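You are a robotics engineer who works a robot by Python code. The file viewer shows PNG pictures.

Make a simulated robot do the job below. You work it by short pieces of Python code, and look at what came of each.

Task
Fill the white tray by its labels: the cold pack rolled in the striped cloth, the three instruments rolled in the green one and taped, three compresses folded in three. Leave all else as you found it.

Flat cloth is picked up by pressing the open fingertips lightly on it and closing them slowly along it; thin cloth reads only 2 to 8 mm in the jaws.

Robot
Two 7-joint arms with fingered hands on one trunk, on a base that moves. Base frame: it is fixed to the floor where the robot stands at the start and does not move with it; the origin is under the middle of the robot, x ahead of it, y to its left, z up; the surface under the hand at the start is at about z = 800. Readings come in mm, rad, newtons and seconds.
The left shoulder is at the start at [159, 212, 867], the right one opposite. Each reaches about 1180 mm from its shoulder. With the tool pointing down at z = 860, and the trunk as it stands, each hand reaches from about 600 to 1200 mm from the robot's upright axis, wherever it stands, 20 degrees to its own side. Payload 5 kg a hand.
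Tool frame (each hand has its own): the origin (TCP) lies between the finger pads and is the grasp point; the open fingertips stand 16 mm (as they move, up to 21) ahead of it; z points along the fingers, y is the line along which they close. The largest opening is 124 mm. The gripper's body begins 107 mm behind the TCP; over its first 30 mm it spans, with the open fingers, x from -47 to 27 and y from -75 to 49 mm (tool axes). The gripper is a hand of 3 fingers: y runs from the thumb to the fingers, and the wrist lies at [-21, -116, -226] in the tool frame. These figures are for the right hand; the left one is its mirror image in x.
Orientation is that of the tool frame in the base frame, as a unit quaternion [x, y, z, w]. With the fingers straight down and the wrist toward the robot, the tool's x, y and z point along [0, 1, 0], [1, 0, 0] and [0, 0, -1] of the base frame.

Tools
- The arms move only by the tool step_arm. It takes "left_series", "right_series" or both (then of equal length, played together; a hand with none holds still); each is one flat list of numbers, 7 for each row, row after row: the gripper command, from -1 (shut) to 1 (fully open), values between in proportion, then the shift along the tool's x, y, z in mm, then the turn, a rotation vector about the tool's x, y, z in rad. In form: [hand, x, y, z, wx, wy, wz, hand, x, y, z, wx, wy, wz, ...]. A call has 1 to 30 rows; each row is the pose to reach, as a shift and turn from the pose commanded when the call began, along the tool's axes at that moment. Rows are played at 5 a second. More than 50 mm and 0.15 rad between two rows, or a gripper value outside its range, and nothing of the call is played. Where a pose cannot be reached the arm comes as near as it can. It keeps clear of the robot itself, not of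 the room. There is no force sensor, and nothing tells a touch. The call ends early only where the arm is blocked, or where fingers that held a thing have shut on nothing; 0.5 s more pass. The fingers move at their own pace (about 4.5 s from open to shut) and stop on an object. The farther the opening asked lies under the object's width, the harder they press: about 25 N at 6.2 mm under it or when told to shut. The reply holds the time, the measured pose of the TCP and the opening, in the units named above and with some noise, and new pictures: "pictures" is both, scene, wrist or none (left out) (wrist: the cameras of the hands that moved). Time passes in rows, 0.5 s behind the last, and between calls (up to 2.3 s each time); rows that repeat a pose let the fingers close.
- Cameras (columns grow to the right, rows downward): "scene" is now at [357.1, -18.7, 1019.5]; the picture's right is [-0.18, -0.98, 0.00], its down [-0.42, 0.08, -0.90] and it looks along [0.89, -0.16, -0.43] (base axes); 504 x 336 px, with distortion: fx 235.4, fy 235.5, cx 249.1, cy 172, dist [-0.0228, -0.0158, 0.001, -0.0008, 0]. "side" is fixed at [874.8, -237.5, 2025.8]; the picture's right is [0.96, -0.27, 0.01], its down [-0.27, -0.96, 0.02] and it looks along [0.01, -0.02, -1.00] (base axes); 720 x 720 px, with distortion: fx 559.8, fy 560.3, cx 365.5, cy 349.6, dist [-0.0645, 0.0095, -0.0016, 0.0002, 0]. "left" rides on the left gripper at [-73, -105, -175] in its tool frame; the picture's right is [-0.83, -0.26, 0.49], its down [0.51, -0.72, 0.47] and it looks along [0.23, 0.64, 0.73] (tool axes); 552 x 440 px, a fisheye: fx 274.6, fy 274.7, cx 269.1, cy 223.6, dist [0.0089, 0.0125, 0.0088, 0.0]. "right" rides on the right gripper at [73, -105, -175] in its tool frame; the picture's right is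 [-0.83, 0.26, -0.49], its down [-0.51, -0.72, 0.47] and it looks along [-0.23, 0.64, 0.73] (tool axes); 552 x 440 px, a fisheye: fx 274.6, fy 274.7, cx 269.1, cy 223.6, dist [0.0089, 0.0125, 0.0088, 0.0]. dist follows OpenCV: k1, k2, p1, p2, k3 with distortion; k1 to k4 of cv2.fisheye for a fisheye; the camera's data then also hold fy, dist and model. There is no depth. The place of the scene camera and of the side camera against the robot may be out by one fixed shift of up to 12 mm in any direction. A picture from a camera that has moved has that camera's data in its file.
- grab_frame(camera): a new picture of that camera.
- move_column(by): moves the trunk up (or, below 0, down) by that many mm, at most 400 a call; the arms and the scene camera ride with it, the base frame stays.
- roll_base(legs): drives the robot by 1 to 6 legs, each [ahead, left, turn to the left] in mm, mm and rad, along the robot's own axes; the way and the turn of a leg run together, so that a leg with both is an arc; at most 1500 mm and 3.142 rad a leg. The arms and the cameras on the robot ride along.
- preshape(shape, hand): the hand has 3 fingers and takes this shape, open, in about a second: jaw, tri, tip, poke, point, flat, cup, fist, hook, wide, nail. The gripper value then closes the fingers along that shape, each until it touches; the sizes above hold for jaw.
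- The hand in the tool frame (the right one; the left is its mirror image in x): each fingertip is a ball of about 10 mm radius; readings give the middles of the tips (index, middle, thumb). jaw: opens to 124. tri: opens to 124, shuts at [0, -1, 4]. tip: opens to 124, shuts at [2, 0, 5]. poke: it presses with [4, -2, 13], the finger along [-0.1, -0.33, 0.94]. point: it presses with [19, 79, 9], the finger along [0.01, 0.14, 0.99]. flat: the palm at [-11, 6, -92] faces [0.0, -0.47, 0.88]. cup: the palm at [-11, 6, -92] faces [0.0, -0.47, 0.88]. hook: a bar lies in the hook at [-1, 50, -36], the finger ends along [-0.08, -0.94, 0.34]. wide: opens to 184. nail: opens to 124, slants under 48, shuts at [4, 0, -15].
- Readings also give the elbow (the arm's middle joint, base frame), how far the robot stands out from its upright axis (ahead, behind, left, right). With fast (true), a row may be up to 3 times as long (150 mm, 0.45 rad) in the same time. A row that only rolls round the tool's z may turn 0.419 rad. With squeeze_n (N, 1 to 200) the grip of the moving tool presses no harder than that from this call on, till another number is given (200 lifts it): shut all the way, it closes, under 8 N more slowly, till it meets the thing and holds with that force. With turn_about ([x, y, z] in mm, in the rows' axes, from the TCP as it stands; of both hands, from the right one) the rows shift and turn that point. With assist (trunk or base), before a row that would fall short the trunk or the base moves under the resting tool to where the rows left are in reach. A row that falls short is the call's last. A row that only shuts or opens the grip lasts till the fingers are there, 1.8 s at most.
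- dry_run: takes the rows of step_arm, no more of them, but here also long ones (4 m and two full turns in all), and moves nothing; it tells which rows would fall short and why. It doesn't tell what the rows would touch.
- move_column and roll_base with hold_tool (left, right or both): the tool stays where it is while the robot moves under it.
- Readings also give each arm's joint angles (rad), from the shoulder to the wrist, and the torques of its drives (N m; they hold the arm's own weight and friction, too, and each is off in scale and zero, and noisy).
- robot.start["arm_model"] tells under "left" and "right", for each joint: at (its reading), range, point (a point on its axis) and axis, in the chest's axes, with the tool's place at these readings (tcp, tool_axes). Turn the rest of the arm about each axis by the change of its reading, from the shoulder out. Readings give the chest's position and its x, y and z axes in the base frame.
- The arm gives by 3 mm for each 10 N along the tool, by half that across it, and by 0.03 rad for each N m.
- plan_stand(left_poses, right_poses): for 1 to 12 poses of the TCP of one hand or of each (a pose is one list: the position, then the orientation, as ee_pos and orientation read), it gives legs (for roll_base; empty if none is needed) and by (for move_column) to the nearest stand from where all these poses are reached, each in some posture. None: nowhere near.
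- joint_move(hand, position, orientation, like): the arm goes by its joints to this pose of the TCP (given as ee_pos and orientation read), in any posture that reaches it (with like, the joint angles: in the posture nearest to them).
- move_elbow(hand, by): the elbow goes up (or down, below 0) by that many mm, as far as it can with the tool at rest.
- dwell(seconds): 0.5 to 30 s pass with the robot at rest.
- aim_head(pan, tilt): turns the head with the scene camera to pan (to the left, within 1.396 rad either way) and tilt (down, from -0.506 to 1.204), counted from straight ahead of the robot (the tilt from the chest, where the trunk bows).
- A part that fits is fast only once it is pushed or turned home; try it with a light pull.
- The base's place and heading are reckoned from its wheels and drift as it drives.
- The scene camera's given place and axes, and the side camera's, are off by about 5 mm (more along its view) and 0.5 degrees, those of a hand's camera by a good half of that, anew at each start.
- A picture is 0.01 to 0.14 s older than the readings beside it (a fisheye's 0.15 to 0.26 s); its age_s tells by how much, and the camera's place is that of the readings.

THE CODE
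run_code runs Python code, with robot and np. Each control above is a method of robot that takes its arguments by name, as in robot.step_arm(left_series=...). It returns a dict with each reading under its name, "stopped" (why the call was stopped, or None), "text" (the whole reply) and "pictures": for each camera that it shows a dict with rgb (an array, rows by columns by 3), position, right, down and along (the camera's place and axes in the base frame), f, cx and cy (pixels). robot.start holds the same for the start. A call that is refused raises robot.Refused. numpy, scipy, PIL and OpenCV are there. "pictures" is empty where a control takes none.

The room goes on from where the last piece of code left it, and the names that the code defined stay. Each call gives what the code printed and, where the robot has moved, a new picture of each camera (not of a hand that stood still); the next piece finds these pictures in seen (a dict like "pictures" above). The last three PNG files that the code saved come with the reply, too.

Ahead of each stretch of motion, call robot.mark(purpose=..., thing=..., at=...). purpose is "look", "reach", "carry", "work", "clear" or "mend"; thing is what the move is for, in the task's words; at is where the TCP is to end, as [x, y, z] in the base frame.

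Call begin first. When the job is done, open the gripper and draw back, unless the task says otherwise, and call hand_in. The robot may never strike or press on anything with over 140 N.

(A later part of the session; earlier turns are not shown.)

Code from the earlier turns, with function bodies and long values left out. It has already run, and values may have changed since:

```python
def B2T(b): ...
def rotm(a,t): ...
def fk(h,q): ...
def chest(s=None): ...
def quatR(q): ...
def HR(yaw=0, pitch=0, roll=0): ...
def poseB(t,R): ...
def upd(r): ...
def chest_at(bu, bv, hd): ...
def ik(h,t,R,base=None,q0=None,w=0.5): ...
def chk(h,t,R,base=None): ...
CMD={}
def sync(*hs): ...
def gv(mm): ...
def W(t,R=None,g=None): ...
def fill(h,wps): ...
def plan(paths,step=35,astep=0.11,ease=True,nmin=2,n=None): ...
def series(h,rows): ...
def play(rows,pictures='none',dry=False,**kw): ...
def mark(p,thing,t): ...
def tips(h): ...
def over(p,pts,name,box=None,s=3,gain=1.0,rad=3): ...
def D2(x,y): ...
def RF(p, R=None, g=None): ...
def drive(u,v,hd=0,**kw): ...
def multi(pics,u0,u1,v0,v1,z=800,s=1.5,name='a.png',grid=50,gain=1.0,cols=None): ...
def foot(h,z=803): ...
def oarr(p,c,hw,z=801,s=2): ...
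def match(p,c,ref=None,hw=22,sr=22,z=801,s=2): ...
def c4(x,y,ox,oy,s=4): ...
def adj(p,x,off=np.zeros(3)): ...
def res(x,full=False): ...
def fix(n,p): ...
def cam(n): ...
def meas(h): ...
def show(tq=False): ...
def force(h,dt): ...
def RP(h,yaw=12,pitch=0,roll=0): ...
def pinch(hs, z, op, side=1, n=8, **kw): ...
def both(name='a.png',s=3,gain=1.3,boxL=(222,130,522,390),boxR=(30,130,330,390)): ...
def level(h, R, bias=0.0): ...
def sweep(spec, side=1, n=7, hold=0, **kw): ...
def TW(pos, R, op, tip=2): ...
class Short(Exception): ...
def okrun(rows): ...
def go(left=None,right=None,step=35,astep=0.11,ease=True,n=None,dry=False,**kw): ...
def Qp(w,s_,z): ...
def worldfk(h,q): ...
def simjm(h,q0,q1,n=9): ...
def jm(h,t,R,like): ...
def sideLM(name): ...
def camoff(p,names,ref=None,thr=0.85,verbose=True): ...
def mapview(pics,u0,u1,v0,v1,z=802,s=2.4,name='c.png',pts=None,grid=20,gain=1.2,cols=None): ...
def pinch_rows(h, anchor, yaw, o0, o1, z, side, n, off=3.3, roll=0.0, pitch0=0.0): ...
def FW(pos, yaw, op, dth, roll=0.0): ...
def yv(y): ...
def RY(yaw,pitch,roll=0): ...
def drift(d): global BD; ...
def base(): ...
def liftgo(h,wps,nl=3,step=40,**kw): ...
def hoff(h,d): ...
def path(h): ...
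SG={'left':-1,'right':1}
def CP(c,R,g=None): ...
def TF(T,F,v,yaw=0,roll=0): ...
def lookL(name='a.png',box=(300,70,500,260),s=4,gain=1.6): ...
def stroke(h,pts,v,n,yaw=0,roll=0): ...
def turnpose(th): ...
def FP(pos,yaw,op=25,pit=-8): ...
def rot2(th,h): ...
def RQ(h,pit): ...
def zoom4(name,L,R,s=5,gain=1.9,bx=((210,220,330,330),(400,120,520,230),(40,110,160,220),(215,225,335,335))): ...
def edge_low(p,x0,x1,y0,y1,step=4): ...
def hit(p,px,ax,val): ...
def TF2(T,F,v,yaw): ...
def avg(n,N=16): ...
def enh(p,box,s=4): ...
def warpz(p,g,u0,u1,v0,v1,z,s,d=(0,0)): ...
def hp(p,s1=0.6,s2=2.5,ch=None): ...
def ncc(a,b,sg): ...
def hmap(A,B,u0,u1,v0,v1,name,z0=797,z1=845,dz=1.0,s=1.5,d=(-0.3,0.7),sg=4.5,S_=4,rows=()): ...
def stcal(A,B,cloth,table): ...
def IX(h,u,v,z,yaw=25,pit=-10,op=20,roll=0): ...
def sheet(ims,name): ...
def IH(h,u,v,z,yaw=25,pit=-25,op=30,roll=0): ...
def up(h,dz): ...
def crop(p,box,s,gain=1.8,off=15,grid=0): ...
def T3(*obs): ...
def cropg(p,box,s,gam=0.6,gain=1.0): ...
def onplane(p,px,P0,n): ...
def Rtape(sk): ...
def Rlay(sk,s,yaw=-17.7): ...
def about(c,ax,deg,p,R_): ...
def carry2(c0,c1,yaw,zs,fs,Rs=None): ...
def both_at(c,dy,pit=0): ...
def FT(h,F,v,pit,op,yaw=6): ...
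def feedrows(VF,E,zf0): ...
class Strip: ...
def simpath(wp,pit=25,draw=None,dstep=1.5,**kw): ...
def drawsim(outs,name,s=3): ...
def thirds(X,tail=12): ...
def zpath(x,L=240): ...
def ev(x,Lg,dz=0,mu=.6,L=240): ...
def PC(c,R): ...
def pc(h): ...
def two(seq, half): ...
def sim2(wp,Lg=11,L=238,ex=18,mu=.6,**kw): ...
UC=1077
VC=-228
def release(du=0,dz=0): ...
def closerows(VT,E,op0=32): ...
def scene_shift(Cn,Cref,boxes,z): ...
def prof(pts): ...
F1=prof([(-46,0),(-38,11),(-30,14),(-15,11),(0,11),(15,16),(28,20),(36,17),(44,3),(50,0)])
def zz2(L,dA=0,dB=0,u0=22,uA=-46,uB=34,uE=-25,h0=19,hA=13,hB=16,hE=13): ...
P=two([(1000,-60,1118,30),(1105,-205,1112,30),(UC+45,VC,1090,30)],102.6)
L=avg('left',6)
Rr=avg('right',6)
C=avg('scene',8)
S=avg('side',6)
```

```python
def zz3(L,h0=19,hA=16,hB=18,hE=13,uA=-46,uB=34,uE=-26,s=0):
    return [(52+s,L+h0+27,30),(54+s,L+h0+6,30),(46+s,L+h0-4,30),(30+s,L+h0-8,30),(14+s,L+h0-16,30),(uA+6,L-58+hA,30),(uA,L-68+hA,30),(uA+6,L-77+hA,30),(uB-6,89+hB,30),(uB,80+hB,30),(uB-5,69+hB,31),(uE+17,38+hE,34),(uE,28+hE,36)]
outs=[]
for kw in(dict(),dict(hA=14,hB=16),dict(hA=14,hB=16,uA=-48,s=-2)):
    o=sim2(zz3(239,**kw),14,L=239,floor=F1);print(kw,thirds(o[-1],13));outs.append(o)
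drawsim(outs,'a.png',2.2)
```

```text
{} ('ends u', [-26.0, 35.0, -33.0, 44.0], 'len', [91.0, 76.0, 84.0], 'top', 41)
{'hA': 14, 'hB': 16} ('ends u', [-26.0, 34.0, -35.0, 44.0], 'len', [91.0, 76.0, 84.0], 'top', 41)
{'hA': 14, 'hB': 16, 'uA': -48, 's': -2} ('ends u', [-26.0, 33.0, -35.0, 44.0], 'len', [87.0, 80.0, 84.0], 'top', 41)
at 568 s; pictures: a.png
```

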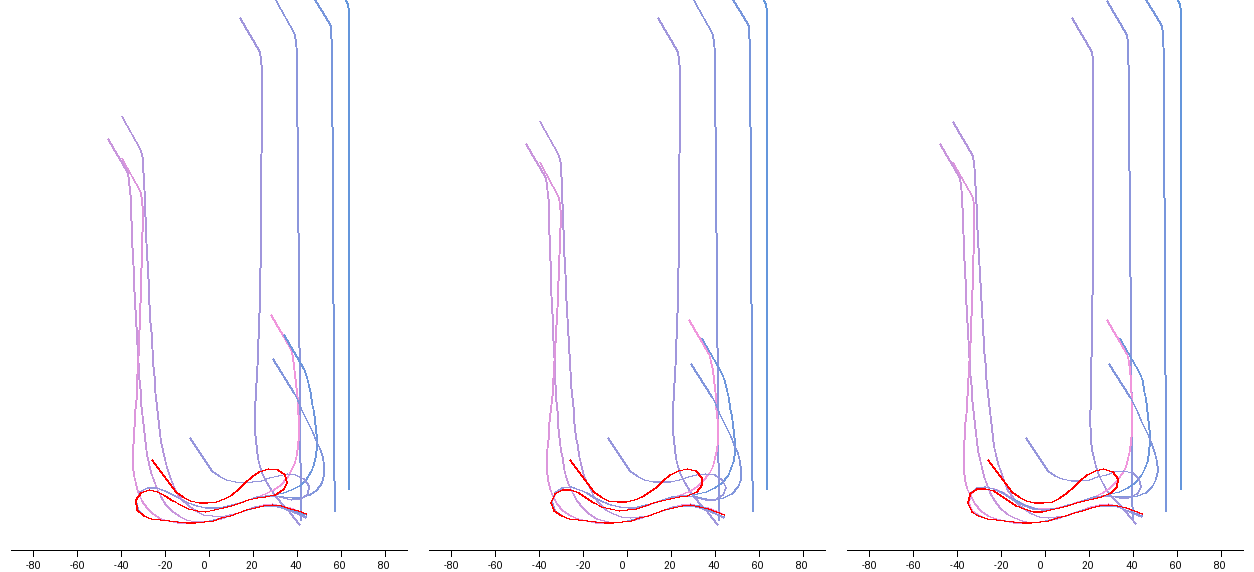

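```python
def zz3(L,h0=19,hA=15,hB=17,hE=13,uA=-47,uB=34,uE=-27,s=0):
    return [(50+s,L+h0+27,30),(52+s,L+h0+9,30),(44+s,L+h0+0,30),(26+s,L+h0-4,30),(7+s,L+h0-15,30),(uA+6,L-58+hA,30),(uA,L-68+hA,30),(uA+6,L-77+hA,30),(uB-6,89+hB,30),(uB,80+hB,30),(uB-5,69+hB,31),(uE+17,38+hE,34),(uE,28+hE,36)]
outs=[]
for kw in(dict(),dict(hA=13,hB=16),dict(hA=13,hB=16,uA=-50,s=-2)):
    o=sim2(zz3(239,**kw),14,L=239,floor=F1);print(kw,thirds(o[-1],13));outs.append(o)
drawsim(outs,'a.png',2.2)
```

```text
{} ('ends u', [-27.0, 32.0, -37.0, 41.0], 'len', [87.0, 80.0, 84.0], 'top', 41)
{'hA': 13, 'hB': 16} ('ends u', [-27.0, 32.0, -37.0, 41.0], 'len', [87.0, 80.0, 84.0], 'top', 41)
{'hA': 13, 'hB': 16, 'uA': -50, 's': -2} ('ends u', [-27.0, 30.0, -40.0, 40.0], 'len', [87.0, 80.0, 84.0], 'top', 41)
at 568 s; pictures: a.png
```

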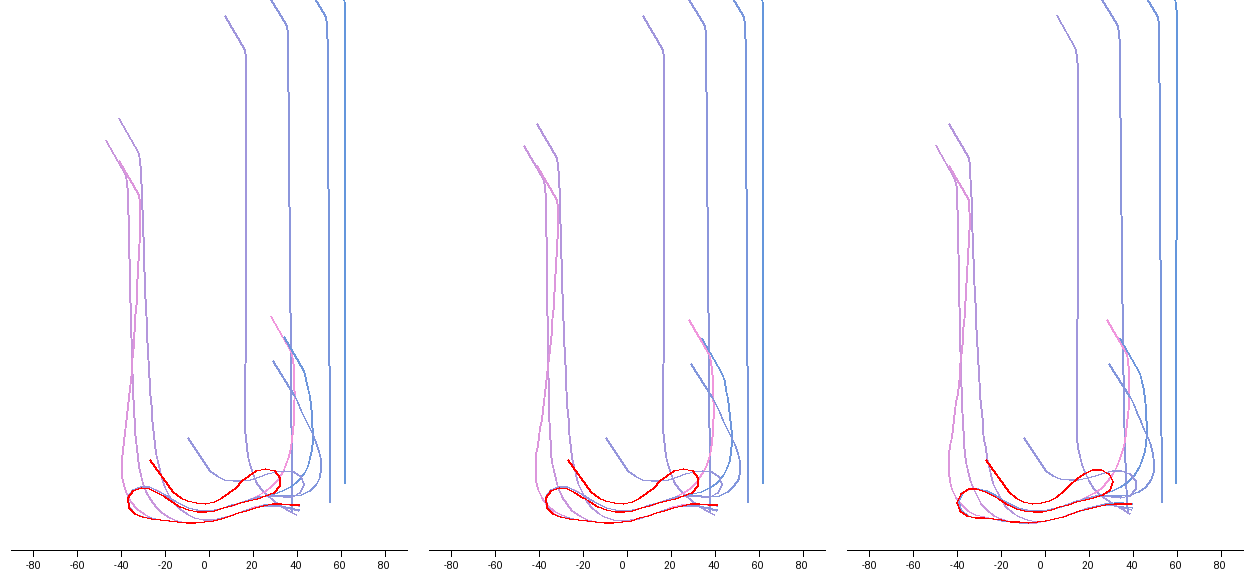

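```python
ZW=zz3(239,hA=14,hB=16,uA=-51,uB=31,s=-5)
PZ=two([(UC+u,VC,803+z,p) for u,z,p in ZW[1:]],102.6)
mark('work','fold the white compress in three',PZ['right'][5][0])
r=go(left=PZ['left'][:6],right=PZ['right'][:6],step=10)
show();print(pc('left'),pc('right'))
L=avg('left',4);Rr=avg('right',4);C=avg('scene',6);S=avg('side',6)
sheet([crop(C,(260,40,400,140),4,1.5,5,0),crop(S,(380,340,540,540),3.5,1.8,30,0)],'c.png')
```

```text
left [1029.3 -126.8  994.3] cmd-err [-0.1 -1.  -0.2] open 0.0 tips [[-5.4, 2.7, 3.3], [16.3, -1.5, 4.5], [1.3, -13.4, 3.0]] 
right [1029.1 -330.5  994.6] cmd-err [-0.4 -0.3  0.1] open 0.0 tips [[11.0, 4.5, 4.5], [-15.4, 1.8, 3.7], [0.9, -9.2, 4.0]] 
t 571.8 base [25.8 66.2 -0.4] stopped None
[1025.9 -126.4  987.8] [1025.6 -330.8  988.1]
at 572 s; pictures: scene, right, left, side, c.png
```

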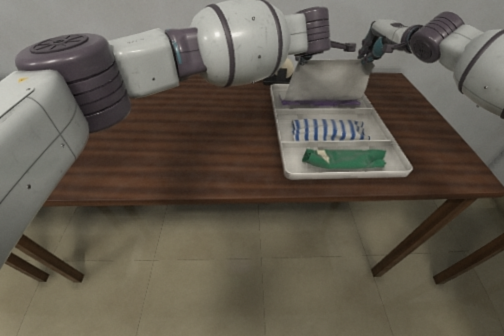

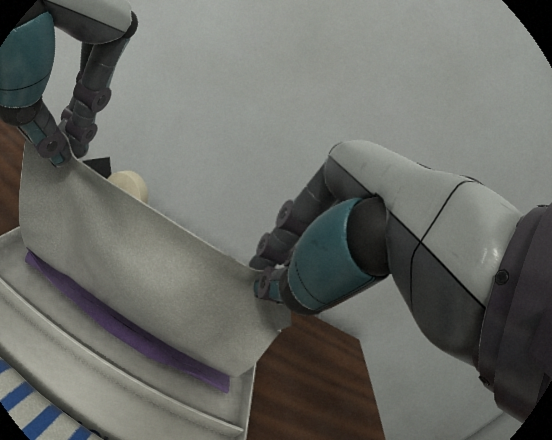

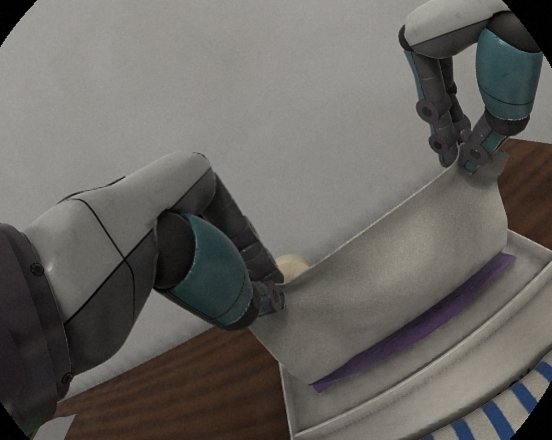

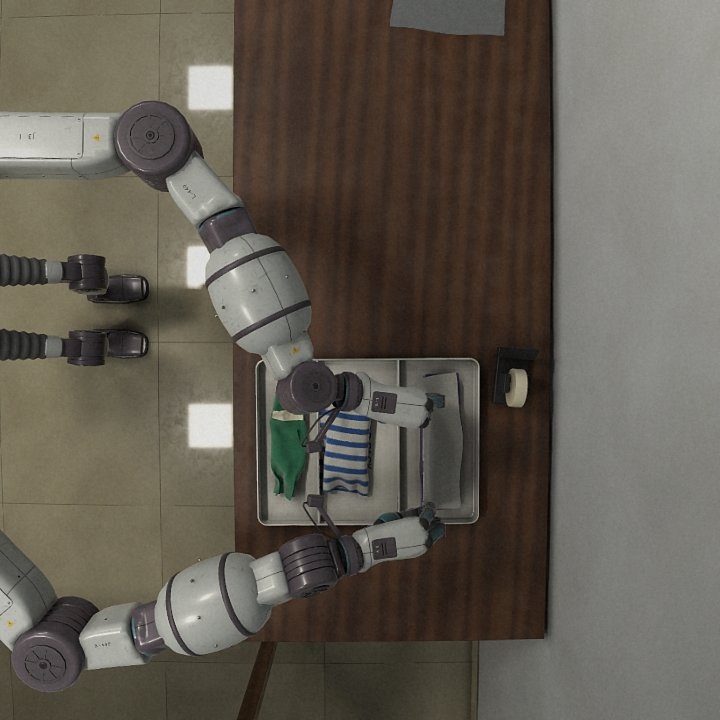

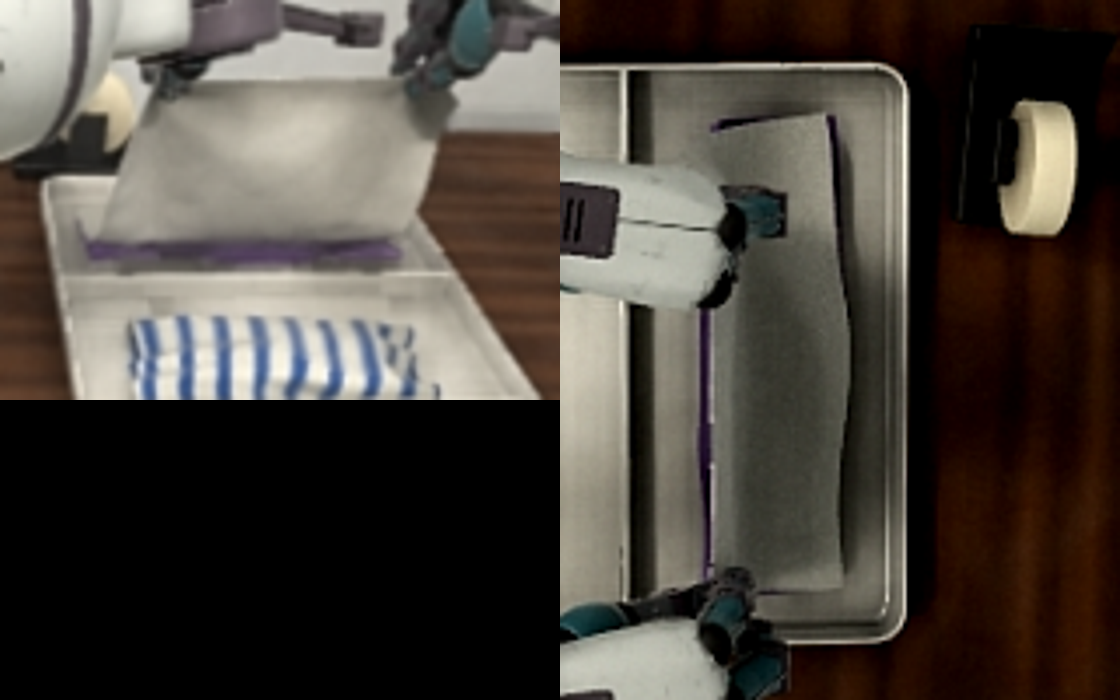

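```python
mapview([S],1020,1160,-400,-60,z=822,s=3,name='a.png',cols=1,grid=10,gain=1.5)
outs=[]
for kw in(dict(hB=16,uB=34,uE=-27),dict(hB=17,uB=38,uE=-24),dict(hB=19,uB=40,uE=-24)):
    w=zz3(239,hA=14,uA=-46,s=0,**kw);w[2]=(44,256,30);w[3]=(34,250,30);w[4]=(16,238,30)
    o=sim2(w,14,L=239,floor=F1);print(kw,thirds(o[-1],13));outs.append(o)
drawsim(outs,'b.png',2.2)
```

```text
{'hB': 16, 'uB': 34, 'uE': -27} ('ends u', [-27.0, 34.0, -33.0, 46.0], 'len', [91.0, 76.0, 84.0], 'top', 41)
{'hB': 17, 'uB': 38, 'uE': -24} ('ends u', [-24.0, 38.0, -31.0, 46.0], 'len', [91.0, 76.0, 84.0], 'top', 41)
{'hB': 19, 'uB': 40, 'uE': -24} ('ends u', [-24.0, 40.0, -29.0, 46.0], 'len', [91.0, 80.0, 80.0], 'top', 41)
at 572 s; pictures: a.png, b.png
```

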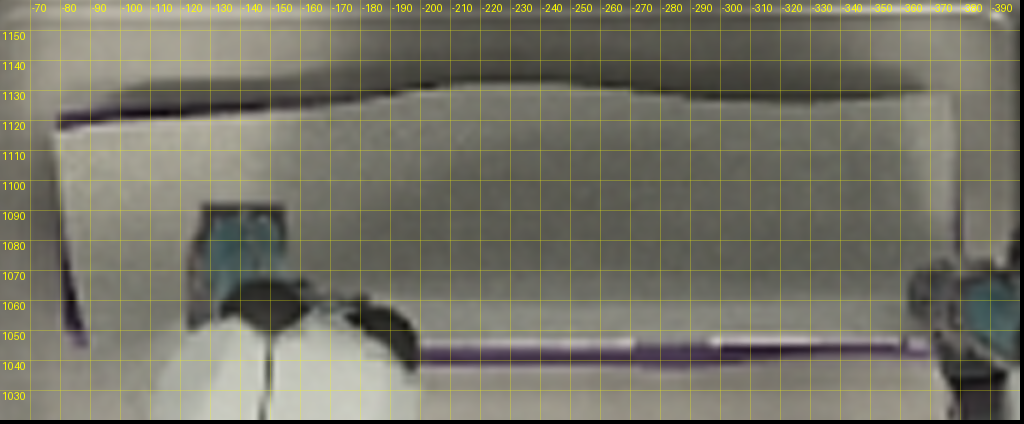

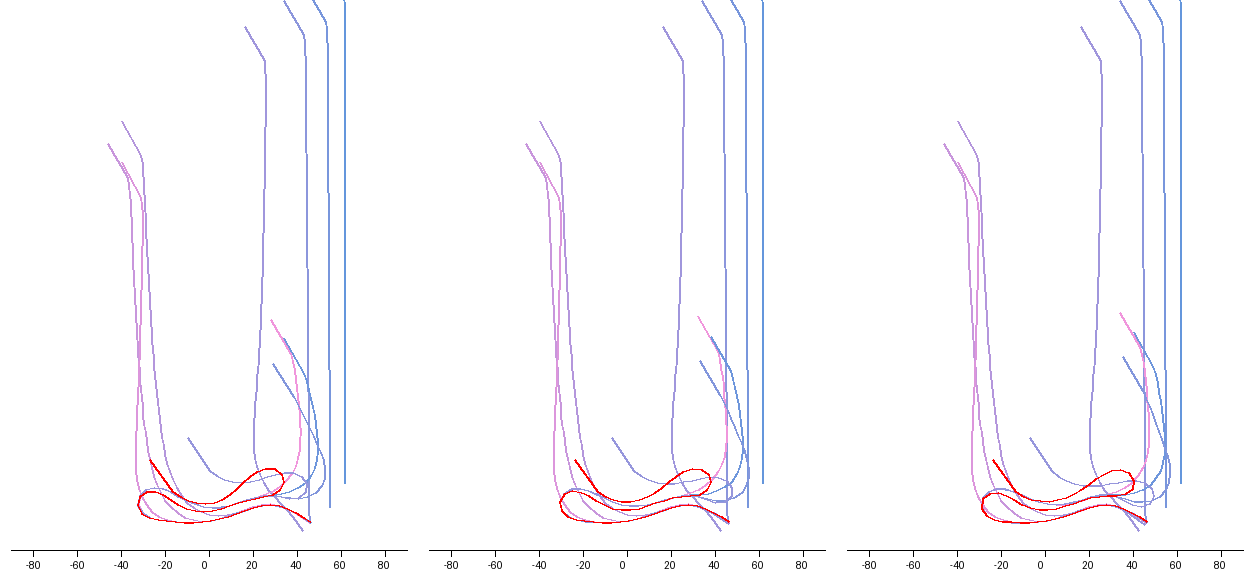

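```python
ZW=zz3(239,hA=14,hB=17,uA=-51,uB=36,uE=-23,hE=14,s=-5)
PZ=two([(UC+u,VC,803+z,p) for u,z,p in ZW[7:]],102.6)
mark('work','fold the white compress in three',PZ['right'][-1][0])
r=go(left=PZ['left'],right=PZ['right'],step=10.5)
show();print(pc('left'),pc('right'));print(tips('left'),tips('right'))
L=avg('left',4);Rr=avg('right',4);C=avg('scene',6);S=avg('side',6)
mapview([S],1020,1160,-400,-60,z=830,s=3,name='a.png',cols=1,grid=10,gain=1.5)
sheet([crop(L,(220,120,552,370),3.1,1.6,10,0)],'b.png')
```

```text
left [1056.  -127.1  851.6] cmd-err [-0.8 -1.4 -0.2] open 0.0 tips [[-5.4, 2.7, 3.3], [16.3, -1.5, 4.5], [1.3, -13.4, 3.0]] 
right [1056.9 -331.4  852.1] cmd-err [ 0.1 -1.1  0.3] open 0.0 tips [[8.0, 5.2, 4.6], [-15.9, 1.0, 5.0], [0.4, -9.4, 3.7]] 
t 577.2 base [25.8 66.2 -0.4] stopped None
[1053.2 -126.8  844.8] [1054.1 -331.7  845.3]
[[1059.5 -132.9  850.5]
 [1059.1 -111.   847.1]
 [1047.1 -124.8  841.3]] [[1062.9 -322.8  851.4]
 [1062.2 -346.9  848.8]
 [1051.4 -331.6  843.6]]
at 577 s; pictures: scene, right, left, side, a.png, b.png
```

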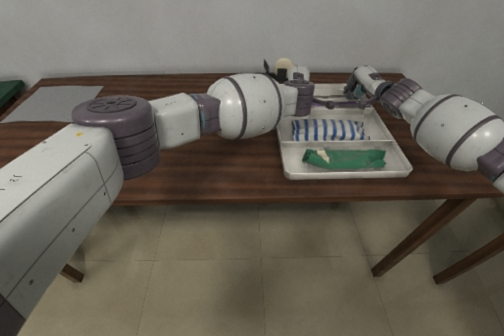

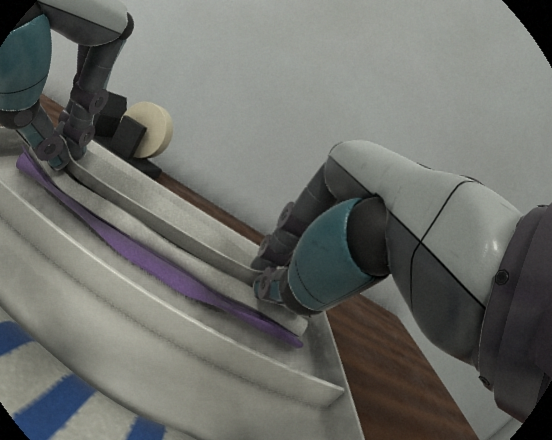

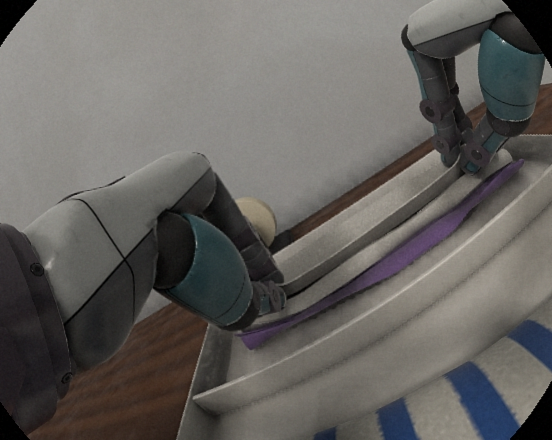

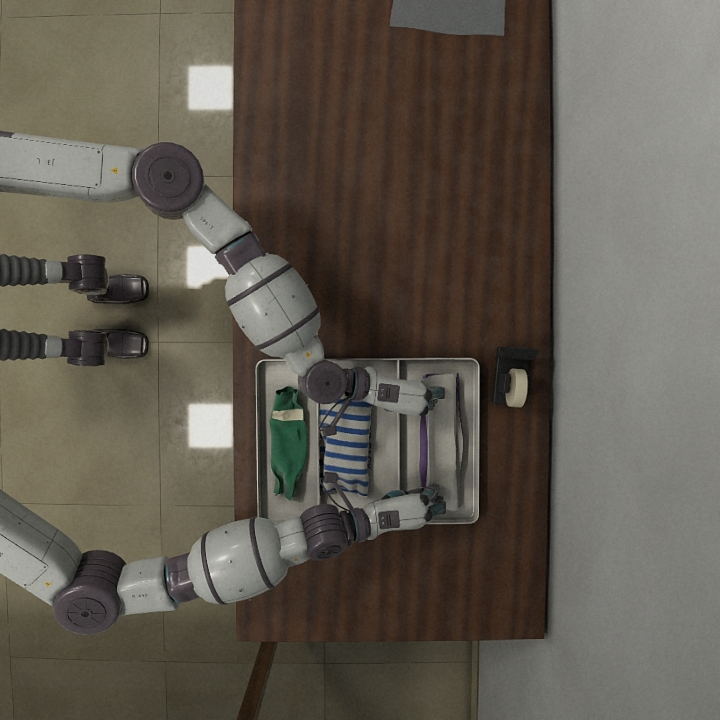

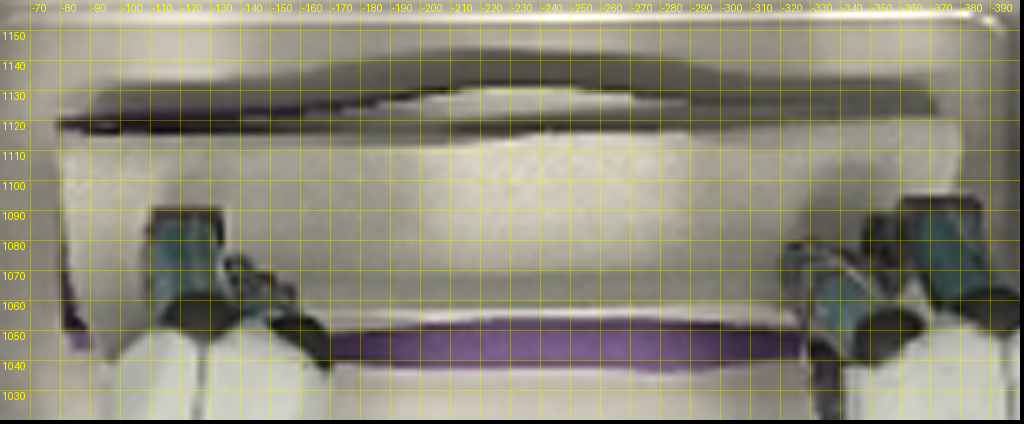

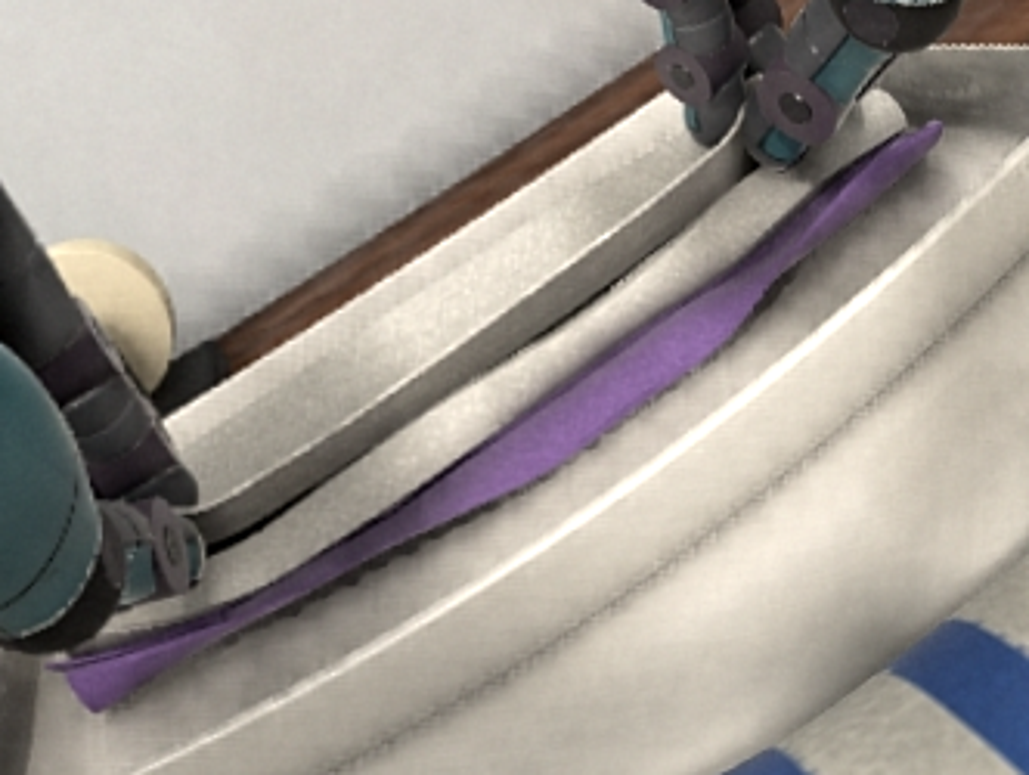

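```python
rows=release();print(okrun(rows))
mark('clear','white compress',rows['right'][-1][0])
r=play(rows)
show()
L=avg('left',8);Rr=avg('right',8);S=avg('side',6);C=avg('scene',6)
mapview([S],1020,1160,-400,-60,z=830,s=3,name='a.png',cols=1,grid=10,gain=1.5)
sheet([crop(L,(220,120,552,370),3.1,1.6,10,10)],'b.png')
sheet([crop(Rr,(0,120,332,370),3.1,1.6,10,10)],'c.png')
```

```text
(True, 'every row is in reach')
left [1033.  -127.4  882.2] cmd-err [-1.5 -0.5 -0.2] open 30.8 tips [[-9.1, 25.0, 4.8], [15.1, 26.0, 4.5], [0.3, -27.1, 4.0]] 
right [1033.5 -329.2  883.2] cmd-err [-0.9 -0.1  0.9] open 31.9 tips [[8.0, 26.3, 5.0], [-16.5, 25.8, 4.3], [0.2, -26.2, 3.6]] 
t 579.3 base [25.7 66.3 -0.4] stopped None
at 579 s; pictures: scene, right, left, side, a.png, b.png, c.png
```

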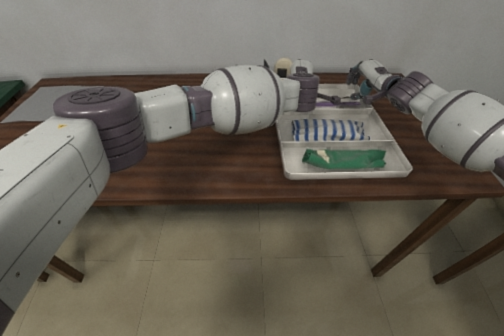

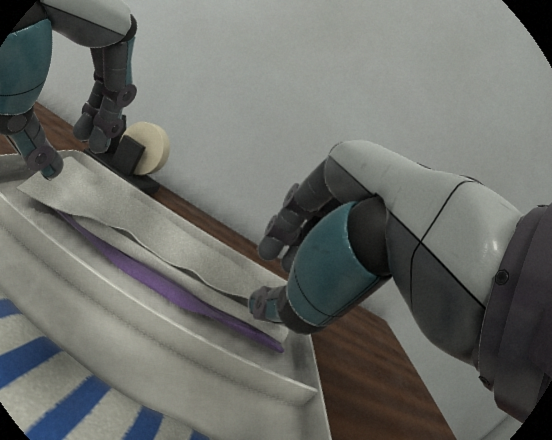

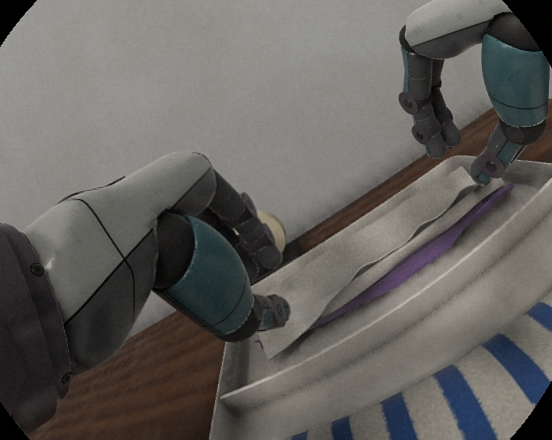

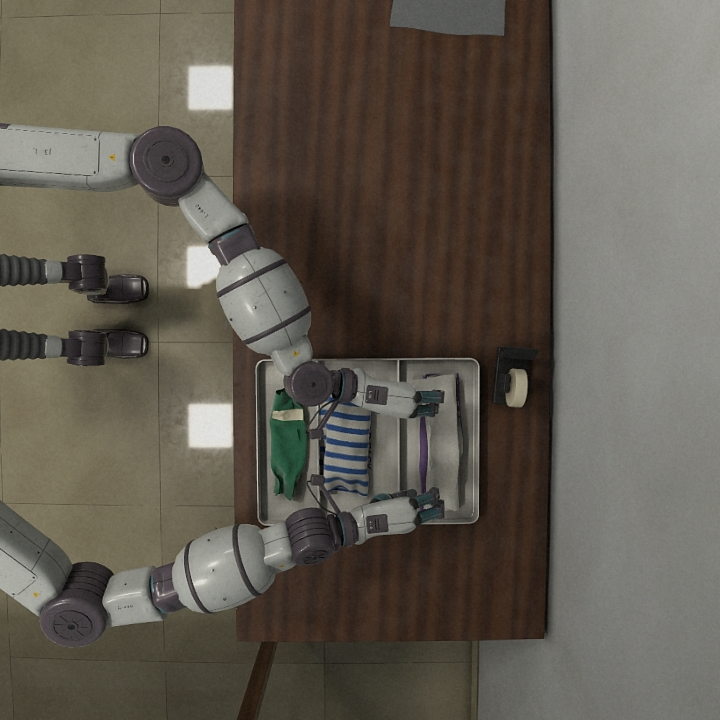

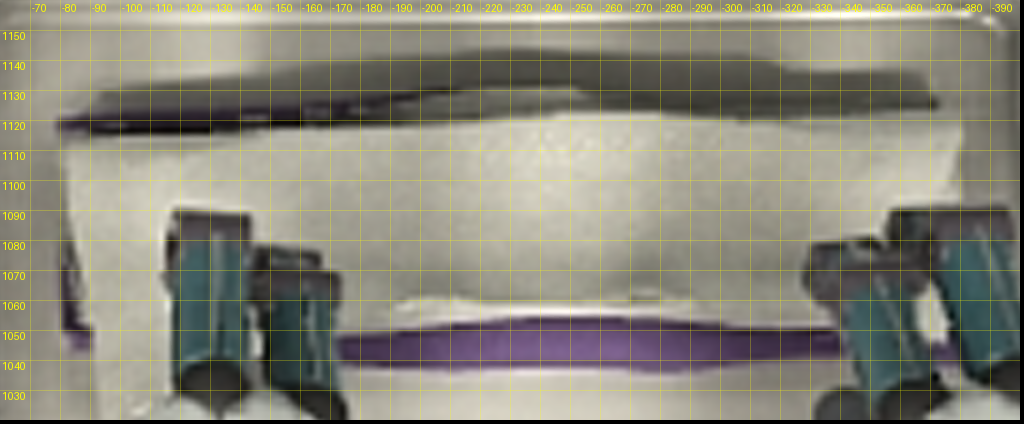

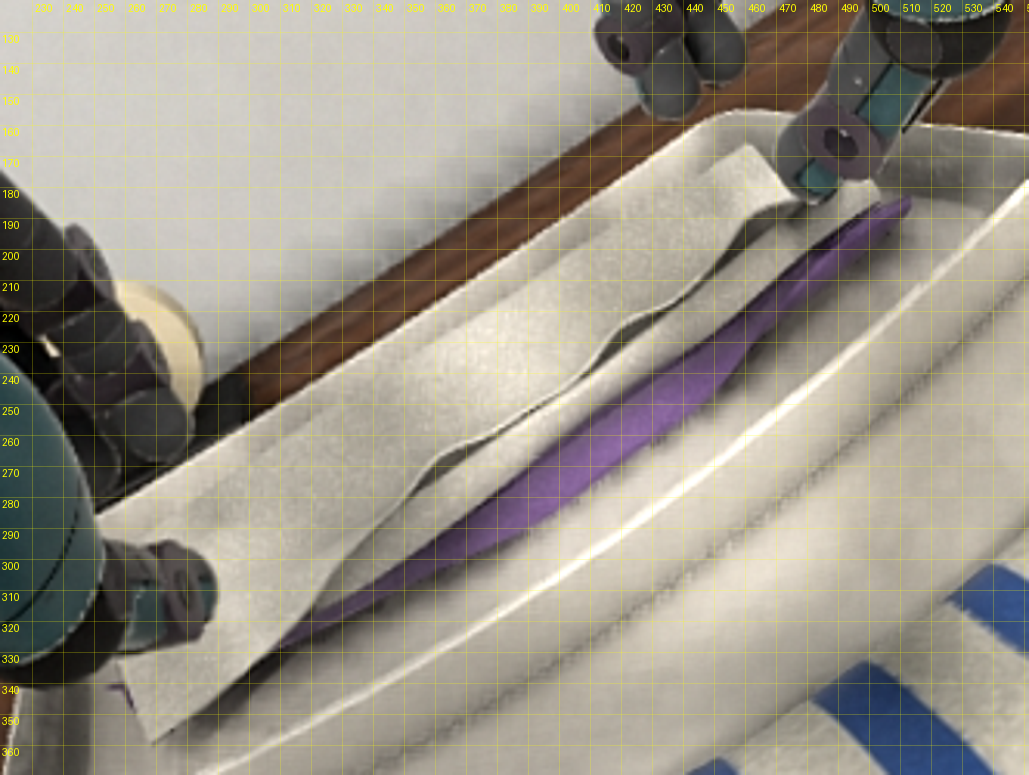

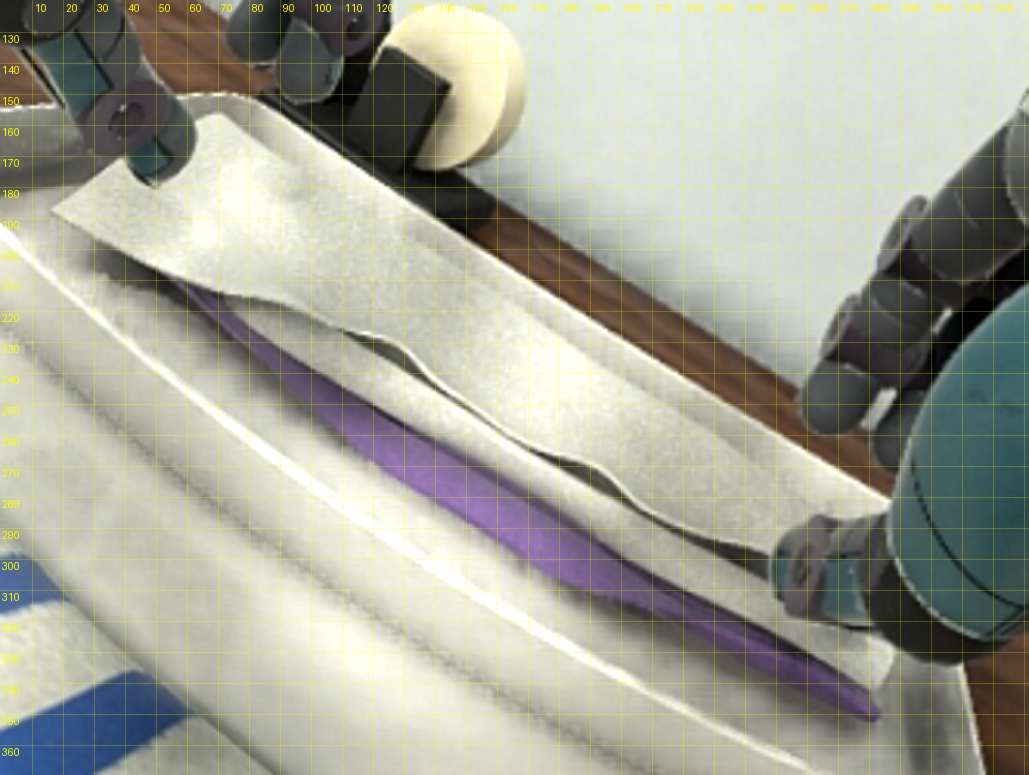

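```python
print('top-left corner',T3((L,(268.5,358.5)),(Rr,(16,187))))
print('bump1',T3((L,(360,266)),(Rr,(128,229))),'bump2',T3((L,(420,223)),(Rr,(191,269))))
print('right fold A end',T3((L,(500,178)),(Rr,(287,332))))
print('purple right end',T3((L,(512,185)),(Rr,(282,351))))
print('far right',T3((L,(461,166)),(S,(457,508))))
print('far left',T3((Rr,(70,156)),(S,(455,374))))
sheet([crop(S,(390,355,480,430),10,1.8,30,10)],'a.png')
```

```text
top-left corner (array([1024.1,  -87.4,  818.9]), [[0.4, 0.7], [0.5, -0.6]])
bump1 (array([1067.7, -199.6,  829.6]), [[0.0, 0.1], [0.0, -0.1]]) bump2 (array([1065.8, -272.1,  832.2]), [[0.2, 0.3], [0.2, -0.3]])
right fold A end (array([1070.4, -390.4,  816.8]), [[-1.4, -2.4], [-1.6, 2.4]])
purple right end (array([1055.8, -393.2,  805.6]), [[-0.1, -0.1], [-0.0, 0.1]])
far right (array([1119.2, -376.4,  831. ]), [[-0.9, 0.6], [-0.3, 0.6]])
far left (array([1110.2,  -79. ,  839. ]), [[2.3, 0.4], [-0.9, -1.0]])
at 579 s; pictures: a.png
```

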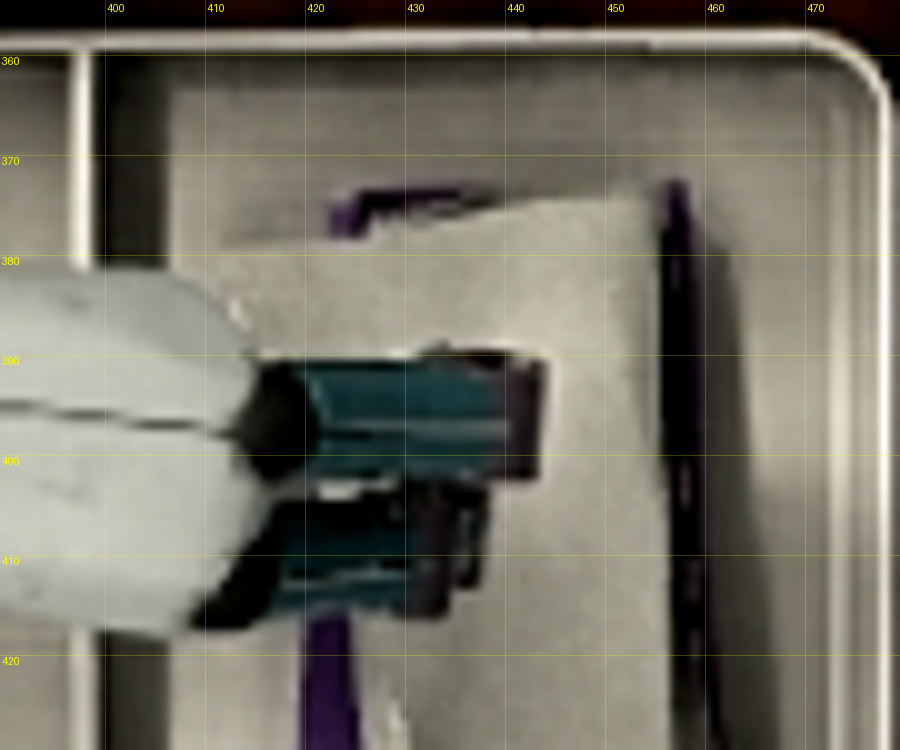

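```python
HV={h:[W(CMD[h][0]+[-12,25,45],HR(6*SG[h],28),gv(36)),W([1000,-40-SG[h]*99,935],HR(6*SG[h],6),gv(40)),FT(h,(1015,905),124-SG[h]*98,-12,40)] for h in('left','right')}
mark('reach','grey compress',HV['right'][-1][0]+[0,700,0])
print(go(left=HV['left'],right=HV['right'],step=42,astep=0.12,dry=True))
r=go(left=HV['left'],right=HV['right'],step=42,astep=0.12)
L=avg('left',6);Rr=avg('right',6);S=avg('side',8);Cp2=avg('scene',8);S2=S
mapview([S],980,1180,-420,-40,z=828,s=2.7,name='a.png',cols=1,grid=10,gain=1.5)
sheet([crop(Cp2,(260,70,400,130),7,1.5,5,10)],'b.png')
```

```text
dry 11 every row is in reach
True
at 582 s; pictures: scene, right, left, side, a.png, b.png
```

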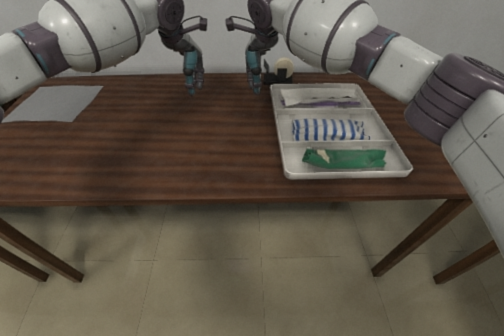

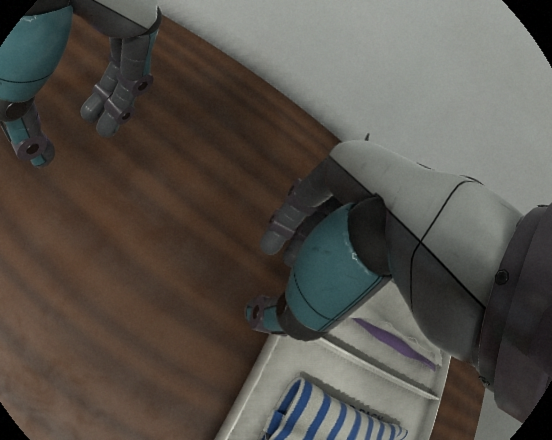

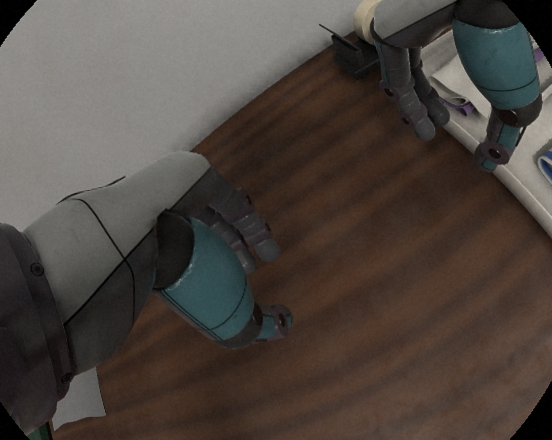

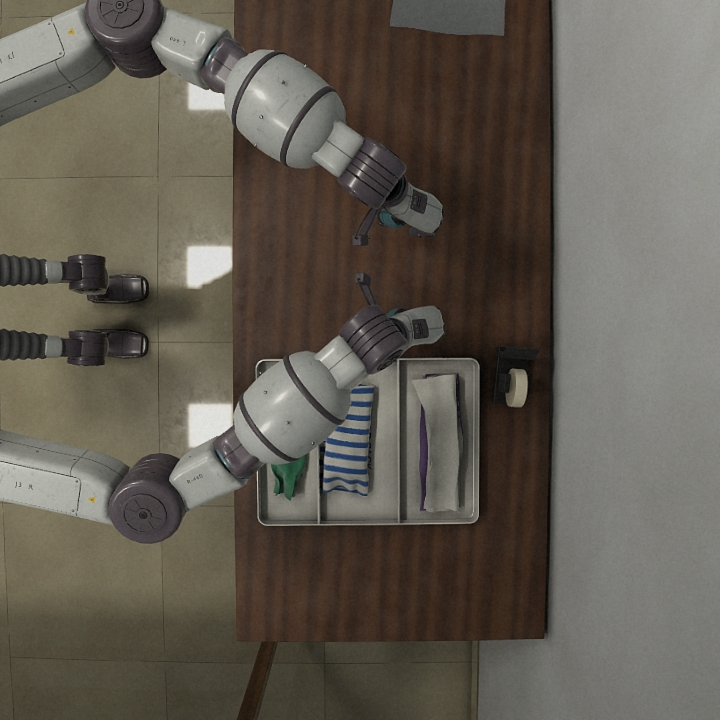

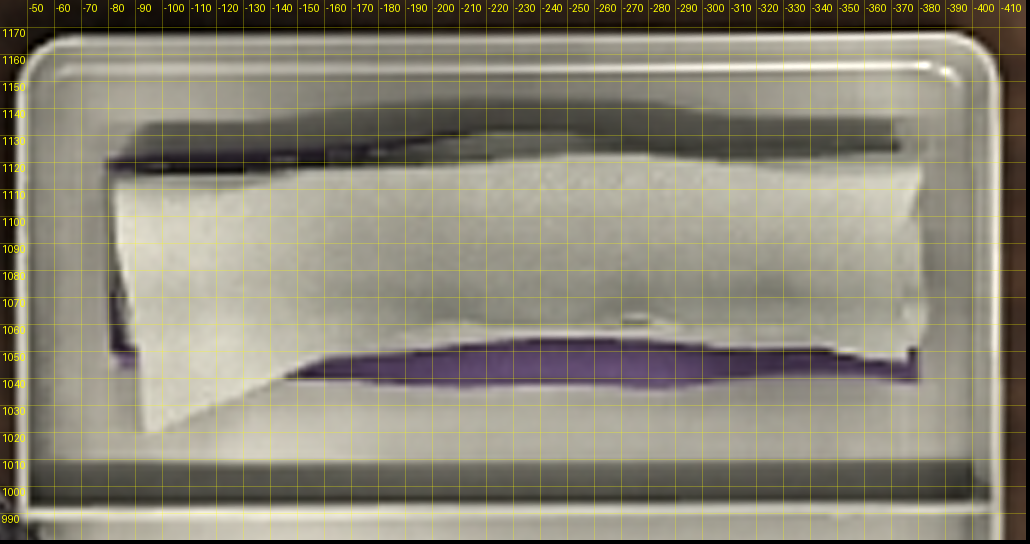

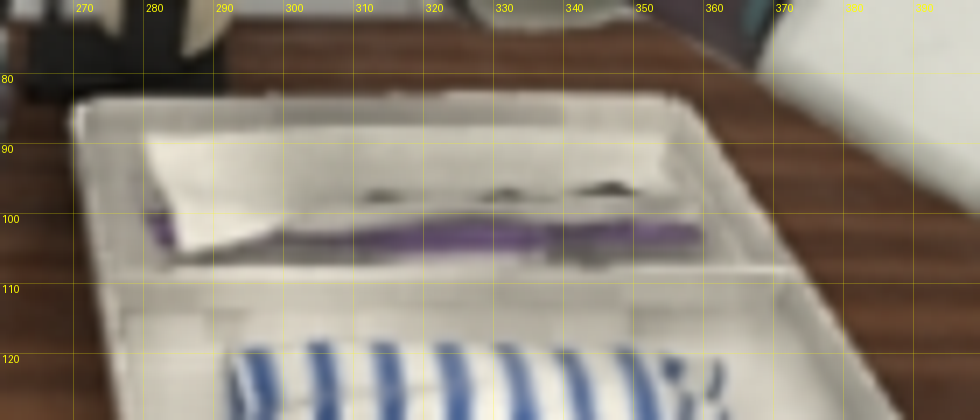

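```python
L=avg('left',16)
sheet([crop(L,(420,35,520,135),9,2.0,25,10)],'a.png')
print(B2T(L['position']))
for px in[(433,79),(441,86),(455,92),(468,100),(472,108)]: print(px,np.round(hit(L,px,1,-83)))
```

```text
[ 914.1  158.  1112. ]
(433, 79) [1108.  -83.  825.]
(441, 86) [1093.  -83.  822.]
(455, 92) [1069.  -83.  830.]
(468, 100) [1047.  -83.  832.]
(472, 108) [1039.  -83.  824.]
at 582 s; pictures: a.png
```

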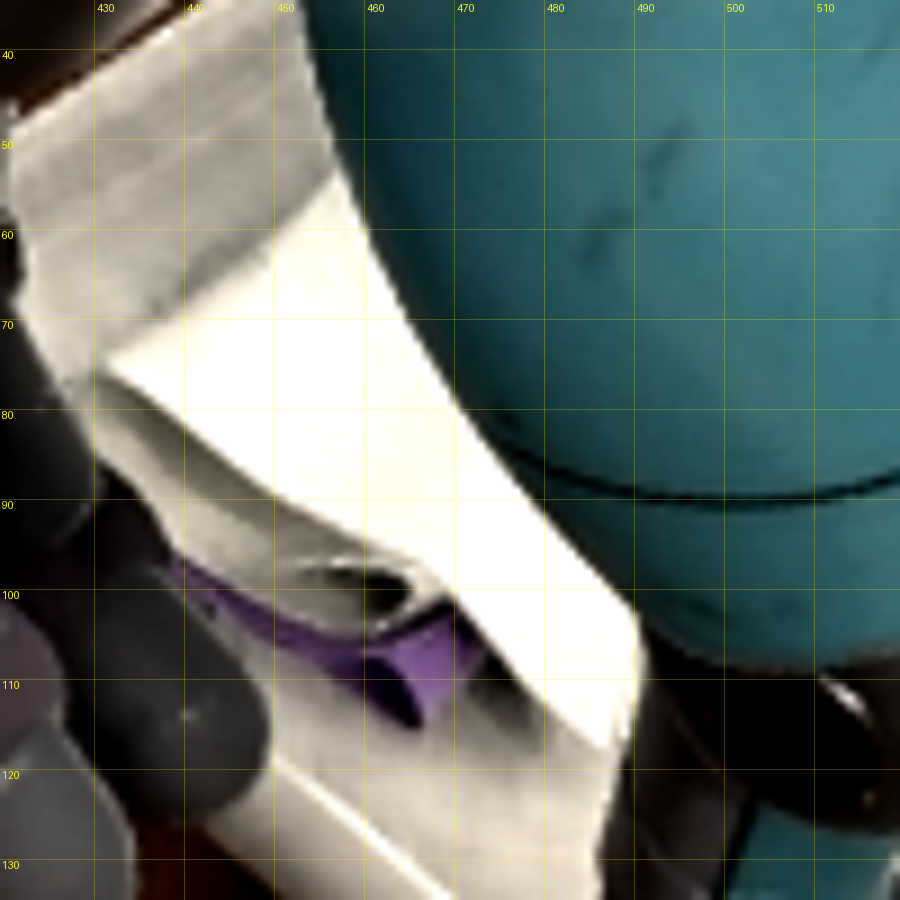

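```python
mark('reach','grey compress',[990,726,914])
r=drive(20,768,0)
show()
L=avg('left',6);Rr=avg('right',6);C=avg('scene',6)
mapview([L,Rr],940,1270,650,1040,z=801,s=1.35,name='a.png',cols=2,grid=20)
mapview([C],590,1270,640,1060,z=800,s=1.3,name='b.png',cols=1,grid=20)
```

```text
left [979.6 934.1 915.1] cmd-err [0. 0. 0.] open 38.8 tips [[-9.0, 28.7, 4.8], [16.1, 29.5, 4.9], [0.4, -31.0, 4.2]] 
right [982.2 732.9 915.6] cmd-err [0. 0. 0.] open 40.3 tips [[8.3, 28.6, 5.4], [-15.9, 29.3, 5.0], [-0.3, -31.0, 2.9]] 
t 588.4 base [ 16.2 765.1   0.3] stopped None
at 588 s; pictures: scene, right, left, side, a.png, b.png
```

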